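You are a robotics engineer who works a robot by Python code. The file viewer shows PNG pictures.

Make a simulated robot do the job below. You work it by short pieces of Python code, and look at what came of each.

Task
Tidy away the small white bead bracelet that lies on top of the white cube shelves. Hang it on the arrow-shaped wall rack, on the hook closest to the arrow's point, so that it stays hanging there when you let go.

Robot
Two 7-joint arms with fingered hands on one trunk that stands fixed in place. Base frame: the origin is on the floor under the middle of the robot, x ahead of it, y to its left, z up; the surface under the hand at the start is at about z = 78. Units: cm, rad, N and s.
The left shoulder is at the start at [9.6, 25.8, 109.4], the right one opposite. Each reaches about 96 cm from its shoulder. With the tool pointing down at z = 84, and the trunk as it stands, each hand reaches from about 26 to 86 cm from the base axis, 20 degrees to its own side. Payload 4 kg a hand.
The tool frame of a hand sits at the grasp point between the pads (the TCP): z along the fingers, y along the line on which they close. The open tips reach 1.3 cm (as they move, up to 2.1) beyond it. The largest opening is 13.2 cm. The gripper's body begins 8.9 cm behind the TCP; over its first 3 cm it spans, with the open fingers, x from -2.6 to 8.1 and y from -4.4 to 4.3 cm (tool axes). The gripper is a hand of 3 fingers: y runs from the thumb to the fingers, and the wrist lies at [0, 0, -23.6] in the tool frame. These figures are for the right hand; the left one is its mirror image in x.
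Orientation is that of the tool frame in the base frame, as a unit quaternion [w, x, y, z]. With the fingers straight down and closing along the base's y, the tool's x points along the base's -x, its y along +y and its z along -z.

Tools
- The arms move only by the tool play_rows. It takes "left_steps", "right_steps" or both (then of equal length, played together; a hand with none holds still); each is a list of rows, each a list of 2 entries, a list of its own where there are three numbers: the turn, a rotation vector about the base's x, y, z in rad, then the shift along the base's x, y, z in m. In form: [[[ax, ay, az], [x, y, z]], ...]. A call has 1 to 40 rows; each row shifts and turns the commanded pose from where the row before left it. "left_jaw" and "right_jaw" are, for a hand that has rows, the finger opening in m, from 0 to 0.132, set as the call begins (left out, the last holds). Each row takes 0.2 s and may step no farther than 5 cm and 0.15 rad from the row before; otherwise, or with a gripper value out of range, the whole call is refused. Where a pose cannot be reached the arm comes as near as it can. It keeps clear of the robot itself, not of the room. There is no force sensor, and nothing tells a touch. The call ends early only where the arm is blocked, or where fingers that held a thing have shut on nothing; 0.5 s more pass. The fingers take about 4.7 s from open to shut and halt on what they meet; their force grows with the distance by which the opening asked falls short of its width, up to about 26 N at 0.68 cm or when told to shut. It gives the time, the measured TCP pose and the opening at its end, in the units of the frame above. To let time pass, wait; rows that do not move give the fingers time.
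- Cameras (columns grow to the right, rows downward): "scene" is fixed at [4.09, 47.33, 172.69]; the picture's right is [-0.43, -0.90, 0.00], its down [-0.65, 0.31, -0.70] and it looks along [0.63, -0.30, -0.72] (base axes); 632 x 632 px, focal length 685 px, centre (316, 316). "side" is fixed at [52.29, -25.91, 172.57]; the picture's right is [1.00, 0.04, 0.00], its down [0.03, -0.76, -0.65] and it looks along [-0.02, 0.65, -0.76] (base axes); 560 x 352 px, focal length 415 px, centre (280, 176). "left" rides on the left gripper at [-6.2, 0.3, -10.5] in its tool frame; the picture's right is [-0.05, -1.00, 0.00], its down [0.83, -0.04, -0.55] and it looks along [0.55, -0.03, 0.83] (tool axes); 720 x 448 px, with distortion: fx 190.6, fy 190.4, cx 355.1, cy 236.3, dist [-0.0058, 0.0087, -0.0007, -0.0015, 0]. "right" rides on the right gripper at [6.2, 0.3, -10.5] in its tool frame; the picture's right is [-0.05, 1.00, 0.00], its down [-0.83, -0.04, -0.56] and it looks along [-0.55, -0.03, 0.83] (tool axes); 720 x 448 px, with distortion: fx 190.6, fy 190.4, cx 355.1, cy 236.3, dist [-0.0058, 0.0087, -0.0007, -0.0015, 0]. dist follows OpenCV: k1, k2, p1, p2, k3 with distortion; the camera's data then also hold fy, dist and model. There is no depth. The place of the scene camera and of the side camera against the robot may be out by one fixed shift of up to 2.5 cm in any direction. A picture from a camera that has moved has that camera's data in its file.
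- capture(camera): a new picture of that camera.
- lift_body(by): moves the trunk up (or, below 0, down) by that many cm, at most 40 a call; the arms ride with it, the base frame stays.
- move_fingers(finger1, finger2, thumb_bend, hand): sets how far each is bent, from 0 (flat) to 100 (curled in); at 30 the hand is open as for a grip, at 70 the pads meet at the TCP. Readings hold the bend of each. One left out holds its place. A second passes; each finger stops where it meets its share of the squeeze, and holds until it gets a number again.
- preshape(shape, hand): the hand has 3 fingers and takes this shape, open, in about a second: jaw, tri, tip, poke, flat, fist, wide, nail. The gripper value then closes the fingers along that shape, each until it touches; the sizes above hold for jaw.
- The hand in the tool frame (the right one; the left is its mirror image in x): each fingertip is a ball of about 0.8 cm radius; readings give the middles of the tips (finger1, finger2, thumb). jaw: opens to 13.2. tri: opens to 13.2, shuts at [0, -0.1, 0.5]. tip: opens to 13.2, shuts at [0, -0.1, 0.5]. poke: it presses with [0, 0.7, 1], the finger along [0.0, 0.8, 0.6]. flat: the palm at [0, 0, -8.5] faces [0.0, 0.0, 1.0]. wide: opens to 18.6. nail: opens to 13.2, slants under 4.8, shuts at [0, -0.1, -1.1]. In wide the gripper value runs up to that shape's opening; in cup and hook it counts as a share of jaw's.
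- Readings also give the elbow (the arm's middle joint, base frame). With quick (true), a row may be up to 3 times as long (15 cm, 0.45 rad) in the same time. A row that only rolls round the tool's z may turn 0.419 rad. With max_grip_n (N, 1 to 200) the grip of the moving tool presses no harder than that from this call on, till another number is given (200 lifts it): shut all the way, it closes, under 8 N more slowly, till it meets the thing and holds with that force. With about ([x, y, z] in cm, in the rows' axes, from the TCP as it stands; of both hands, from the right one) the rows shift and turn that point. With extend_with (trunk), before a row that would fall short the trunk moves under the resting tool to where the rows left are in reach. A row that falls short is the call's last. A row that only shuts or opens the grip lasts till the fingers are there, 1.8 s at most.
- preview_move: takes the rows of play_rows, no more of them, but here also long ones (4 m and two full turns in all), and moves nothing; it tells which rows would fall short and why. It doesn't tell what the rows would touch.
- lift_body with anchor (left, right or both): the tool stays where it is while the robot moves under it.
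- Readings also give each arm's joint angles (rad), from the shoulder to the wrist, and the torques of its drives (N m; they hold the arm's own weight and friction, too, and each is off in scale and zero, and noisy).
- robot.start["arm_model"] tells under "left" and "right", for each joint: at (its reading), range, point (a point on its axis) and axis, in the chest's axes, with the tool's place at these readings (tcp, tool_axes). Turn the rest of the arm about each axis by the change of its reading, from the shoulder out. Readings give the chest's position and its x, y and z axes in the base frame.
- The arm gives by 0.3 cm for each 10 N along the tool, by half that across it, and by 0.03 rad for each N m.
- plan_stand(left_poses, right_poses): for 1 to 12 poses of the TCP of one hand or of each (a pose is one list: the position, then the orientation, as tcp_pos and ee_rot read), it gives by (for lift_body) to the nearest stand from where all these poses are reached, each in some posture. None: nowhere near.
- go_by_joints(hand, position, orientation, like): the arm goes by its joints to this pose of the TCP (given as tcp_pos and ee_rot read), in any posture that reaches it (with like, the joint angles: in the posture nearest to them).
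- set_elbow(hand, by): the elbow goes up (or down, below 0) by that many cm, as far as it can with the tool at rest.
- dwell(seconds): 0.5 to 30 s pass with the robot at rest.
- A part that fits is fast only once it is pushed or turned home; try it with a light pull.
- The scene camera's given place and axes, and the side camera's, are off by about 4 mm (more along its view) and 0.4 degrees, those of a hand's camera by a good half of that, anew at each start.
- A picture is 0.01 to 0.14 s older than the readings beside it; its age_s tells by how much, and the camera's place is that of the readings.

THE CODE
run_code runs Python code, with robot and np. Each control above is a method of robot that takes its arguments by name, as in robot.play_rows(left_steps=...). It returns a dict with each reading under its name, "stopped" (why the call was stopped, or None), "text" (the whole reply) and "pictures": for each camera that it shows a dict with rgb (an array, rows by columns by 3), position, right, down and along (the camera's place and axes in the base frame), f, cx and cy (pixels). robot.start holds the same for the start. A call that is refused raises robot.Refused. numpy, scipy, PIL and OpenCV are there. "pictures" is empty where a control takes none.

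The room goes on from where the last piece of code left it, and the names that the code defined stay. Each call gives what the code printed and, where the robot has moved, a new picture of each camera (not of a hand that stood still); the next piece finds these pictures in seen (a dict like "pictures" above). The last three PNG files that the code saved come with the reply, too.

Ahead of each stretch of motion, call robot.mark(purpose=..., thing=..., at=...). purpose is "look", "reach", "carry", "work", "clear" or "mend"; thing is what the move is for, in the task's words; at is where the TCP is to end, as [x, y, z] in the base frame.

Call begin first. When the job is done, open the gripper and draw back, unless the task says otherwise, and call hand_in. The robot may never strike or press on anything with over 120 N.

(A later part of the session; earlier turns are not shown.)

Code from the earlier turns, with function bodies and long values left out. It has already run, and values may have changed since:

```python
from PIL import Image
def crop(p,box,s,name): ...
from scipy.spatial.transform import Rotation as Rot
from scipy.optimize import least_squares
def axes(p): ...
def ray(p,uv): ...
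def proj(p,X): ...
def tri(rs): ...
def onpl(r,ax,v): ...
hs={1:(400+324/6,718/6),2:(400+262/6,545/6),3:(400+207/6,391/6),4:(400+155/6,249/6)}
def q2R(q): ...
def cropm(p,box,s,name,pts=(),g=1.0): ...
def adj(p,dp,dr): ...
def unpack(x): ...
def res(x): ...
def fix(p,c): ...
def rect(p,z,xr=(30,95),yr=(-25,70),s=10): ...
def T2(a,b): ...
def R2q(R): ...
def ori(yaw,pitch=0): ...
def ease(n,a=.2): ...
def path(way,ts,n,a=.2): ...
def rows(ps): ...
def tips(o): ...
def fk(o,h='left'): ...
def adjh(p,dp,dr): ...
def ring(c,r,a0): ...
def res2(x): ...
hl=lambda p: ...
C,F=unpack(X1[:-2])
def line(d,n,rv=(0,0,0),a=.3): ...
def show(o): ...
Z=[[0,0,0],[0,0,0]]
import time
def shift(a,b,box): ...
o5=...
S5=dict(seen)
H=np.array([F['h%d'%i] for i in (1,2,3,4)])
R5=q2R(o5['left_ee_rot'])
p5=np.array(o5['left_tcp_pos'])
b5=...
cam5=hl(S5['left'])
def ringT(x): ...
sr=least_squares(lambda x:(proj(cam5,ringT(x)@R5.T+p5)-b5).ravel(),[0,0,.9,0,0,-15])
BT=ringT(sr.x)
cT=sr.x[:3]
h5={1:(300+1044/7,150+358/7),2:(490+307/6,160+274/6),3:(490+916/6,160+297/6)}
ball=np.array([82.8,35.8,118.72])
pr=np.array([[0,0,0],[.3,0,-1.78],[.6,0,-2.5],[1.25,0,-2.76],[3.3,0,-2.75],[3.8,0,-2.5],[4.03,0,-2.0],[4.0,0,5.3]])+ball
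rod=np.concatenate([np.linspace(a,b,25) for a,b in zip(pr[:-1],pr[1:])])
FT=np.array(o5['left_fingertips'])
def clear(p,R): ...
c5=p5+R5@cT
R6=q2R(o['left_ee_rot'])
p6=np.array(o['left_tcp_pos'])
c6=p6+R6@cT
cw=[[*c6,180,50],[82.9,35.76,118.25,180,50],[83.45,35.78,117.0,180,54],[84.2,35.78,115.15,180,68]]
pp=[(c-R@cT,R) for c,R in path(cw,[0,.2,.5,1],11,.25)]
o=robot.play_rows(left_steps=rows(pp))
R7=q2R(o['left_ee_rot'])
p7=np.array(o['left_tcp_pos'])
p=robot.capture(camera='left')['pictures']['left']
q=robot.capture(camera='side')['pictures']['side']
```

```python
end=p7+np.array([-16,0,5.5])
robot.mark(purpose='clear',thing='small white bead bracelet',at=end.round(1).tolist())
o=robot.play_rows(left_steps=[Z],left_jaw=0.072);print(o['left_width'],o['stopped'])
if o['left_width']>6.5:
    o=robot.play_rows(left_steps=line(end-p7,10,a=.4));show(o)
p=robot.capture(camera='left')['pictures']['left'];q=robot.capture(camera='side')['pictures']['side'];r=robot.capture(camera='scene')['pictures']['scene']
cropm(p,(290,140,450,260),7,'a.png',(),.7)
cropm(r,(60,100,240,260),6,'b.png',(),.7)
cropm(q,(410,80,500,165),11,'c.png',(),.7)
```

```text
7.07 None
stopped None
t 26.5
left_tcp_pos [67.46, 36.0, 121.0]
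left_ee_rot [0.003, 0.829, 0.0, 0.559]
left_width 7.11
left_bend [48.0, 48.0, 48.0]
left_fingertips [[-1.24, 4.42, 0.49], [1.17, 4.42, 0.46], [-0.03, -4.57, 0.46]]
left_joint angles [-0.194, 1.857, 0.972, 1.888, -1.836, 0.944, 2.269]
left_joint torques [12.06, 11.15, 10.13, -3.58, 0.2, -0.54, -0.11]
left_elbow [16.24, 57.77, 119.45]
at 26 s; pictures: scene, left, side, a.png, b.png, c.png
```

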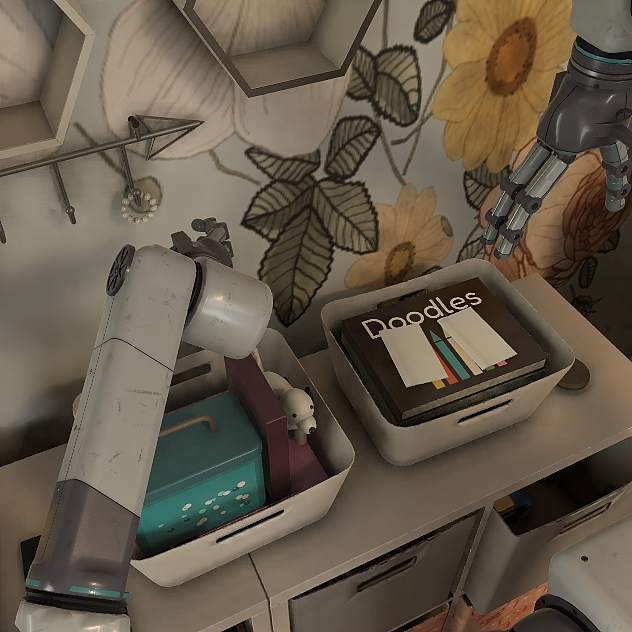

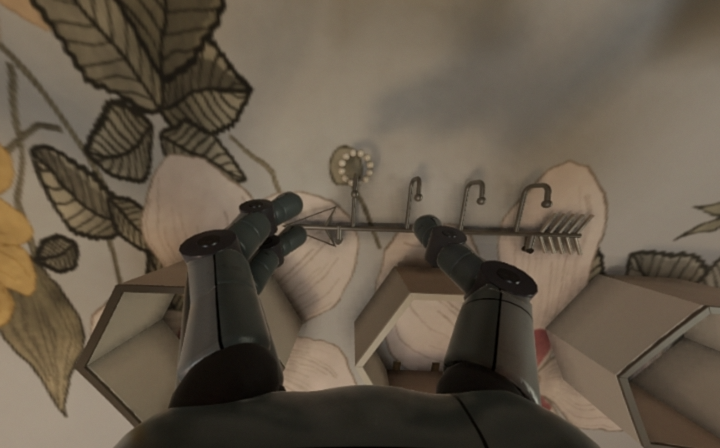

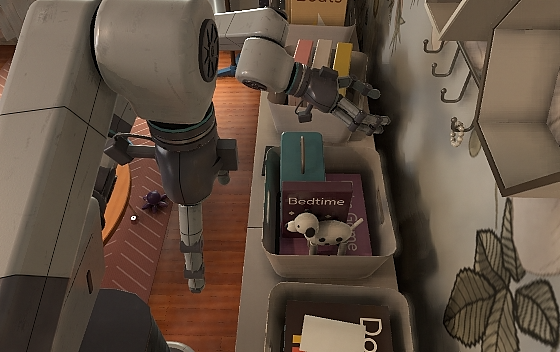

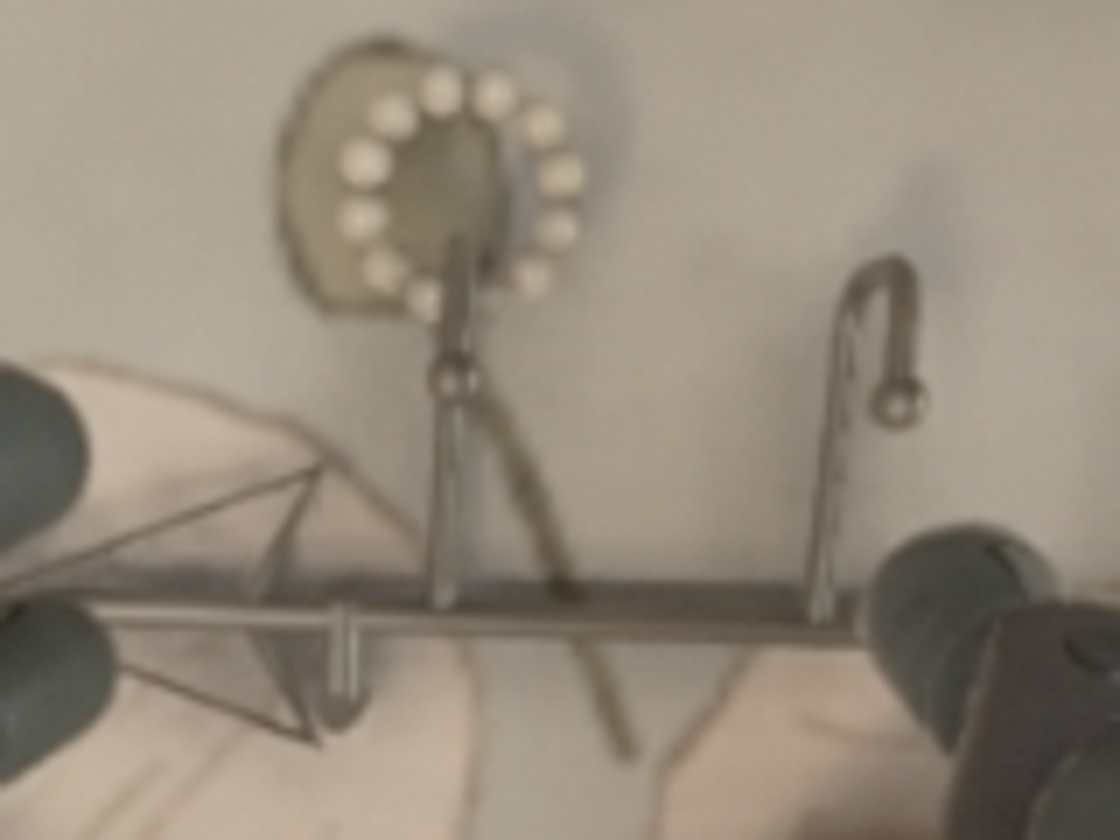

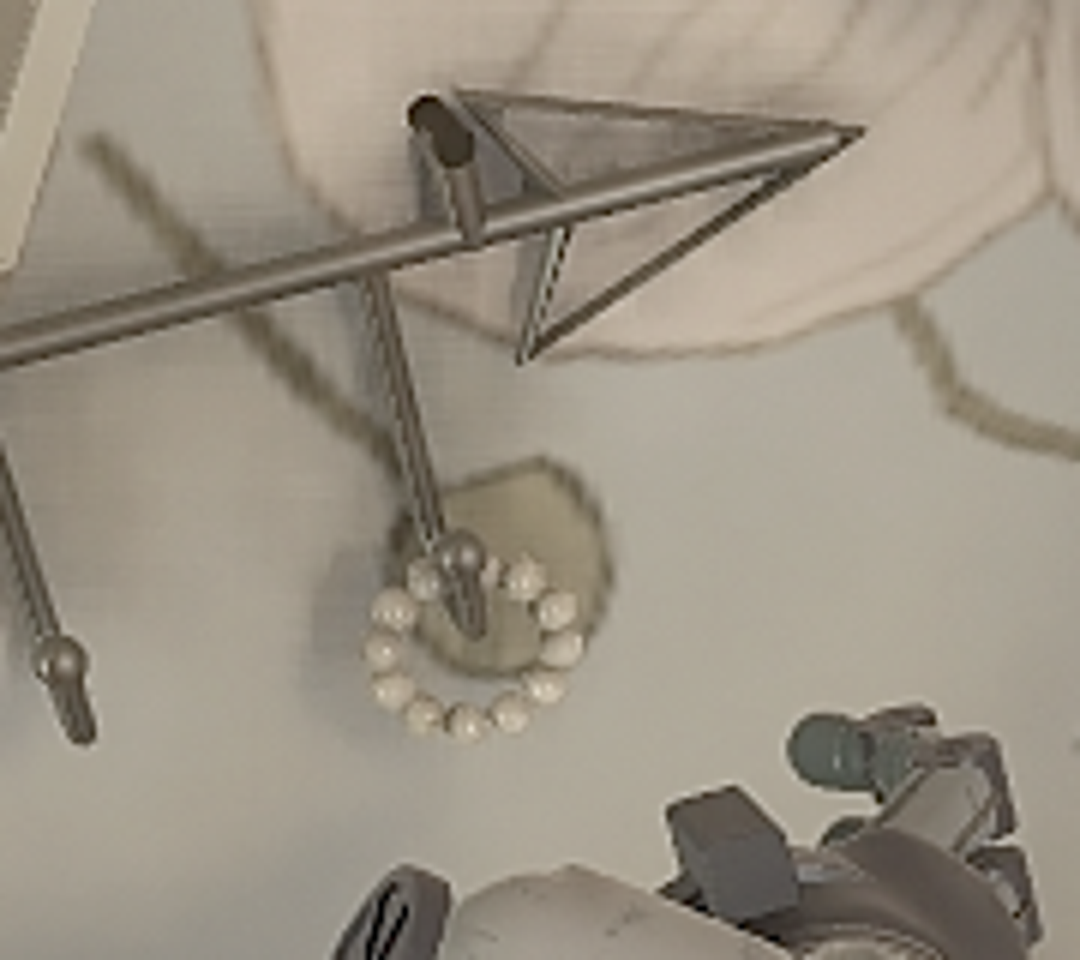

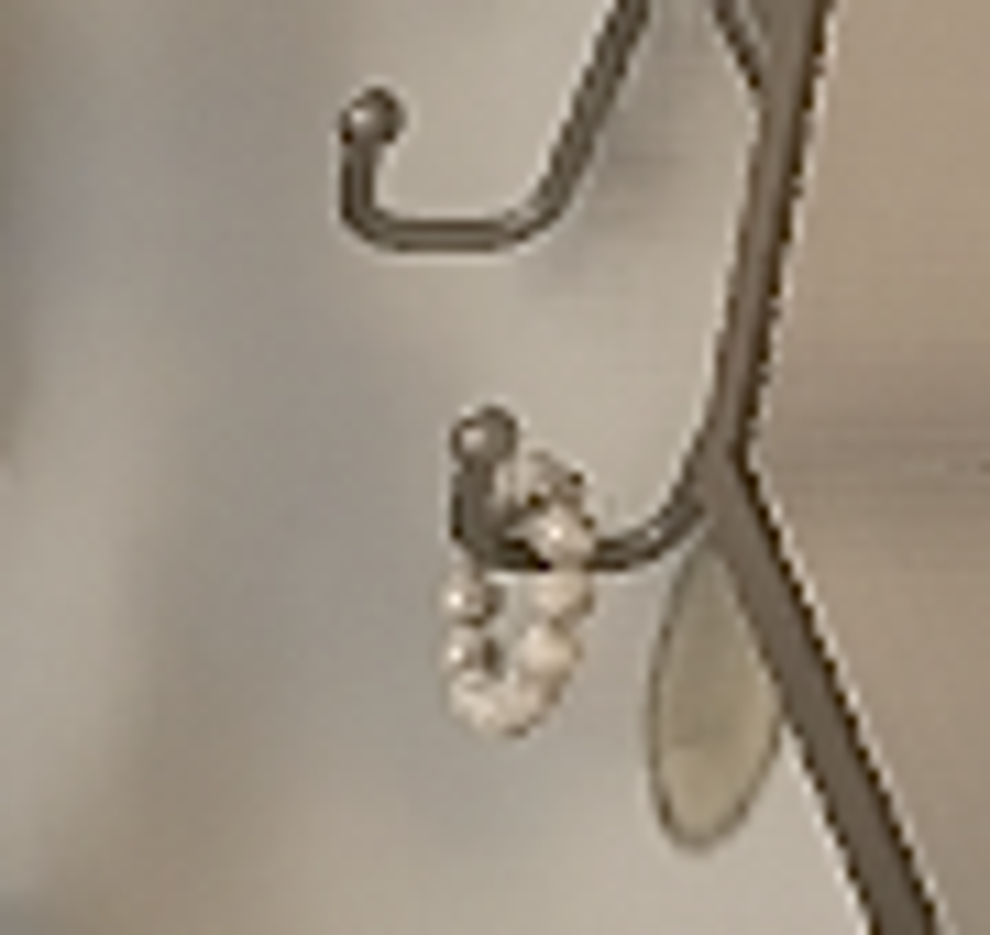

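```python
time.sleep(1.5)
ims=[robot.capture(camera='side')['pictures']['side'] for i in range(4)]
for a in ims: print(shift(q,a,(446,114,470,150)))
im=Image.new('RGB',(1200,400))
for i,a in enumerate(ims): im.paste(cropm(a,(443,112,473,152),10,None,(),.7),(300*i,0))
im.save('a.png')
```

```text
(1.0, array([-0., -0.]), array([0.04, 0.07], dtype=float32))
(1.0, array([0., 0.]), array([-0.  ,  0.06], dtype=float32))
(1.0, array([ 0.01, -0.  ]), array([-0.07,  0.1 ], dtype=float32))
(1.0, array([0., 0.]), array([-0.08,  0.05], dtype=float32))
at 26 s; pictures: a.png
```

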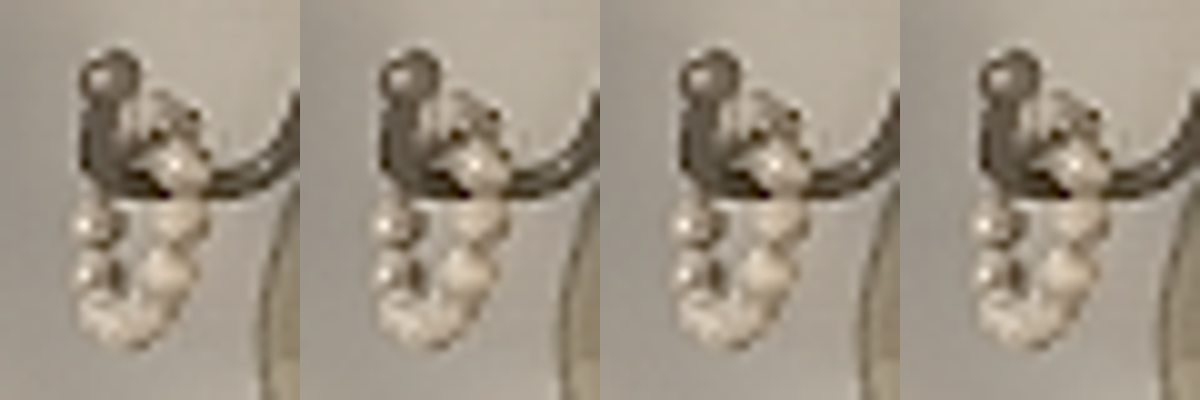

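Request:
hand_in()

```text
Handed in.
```

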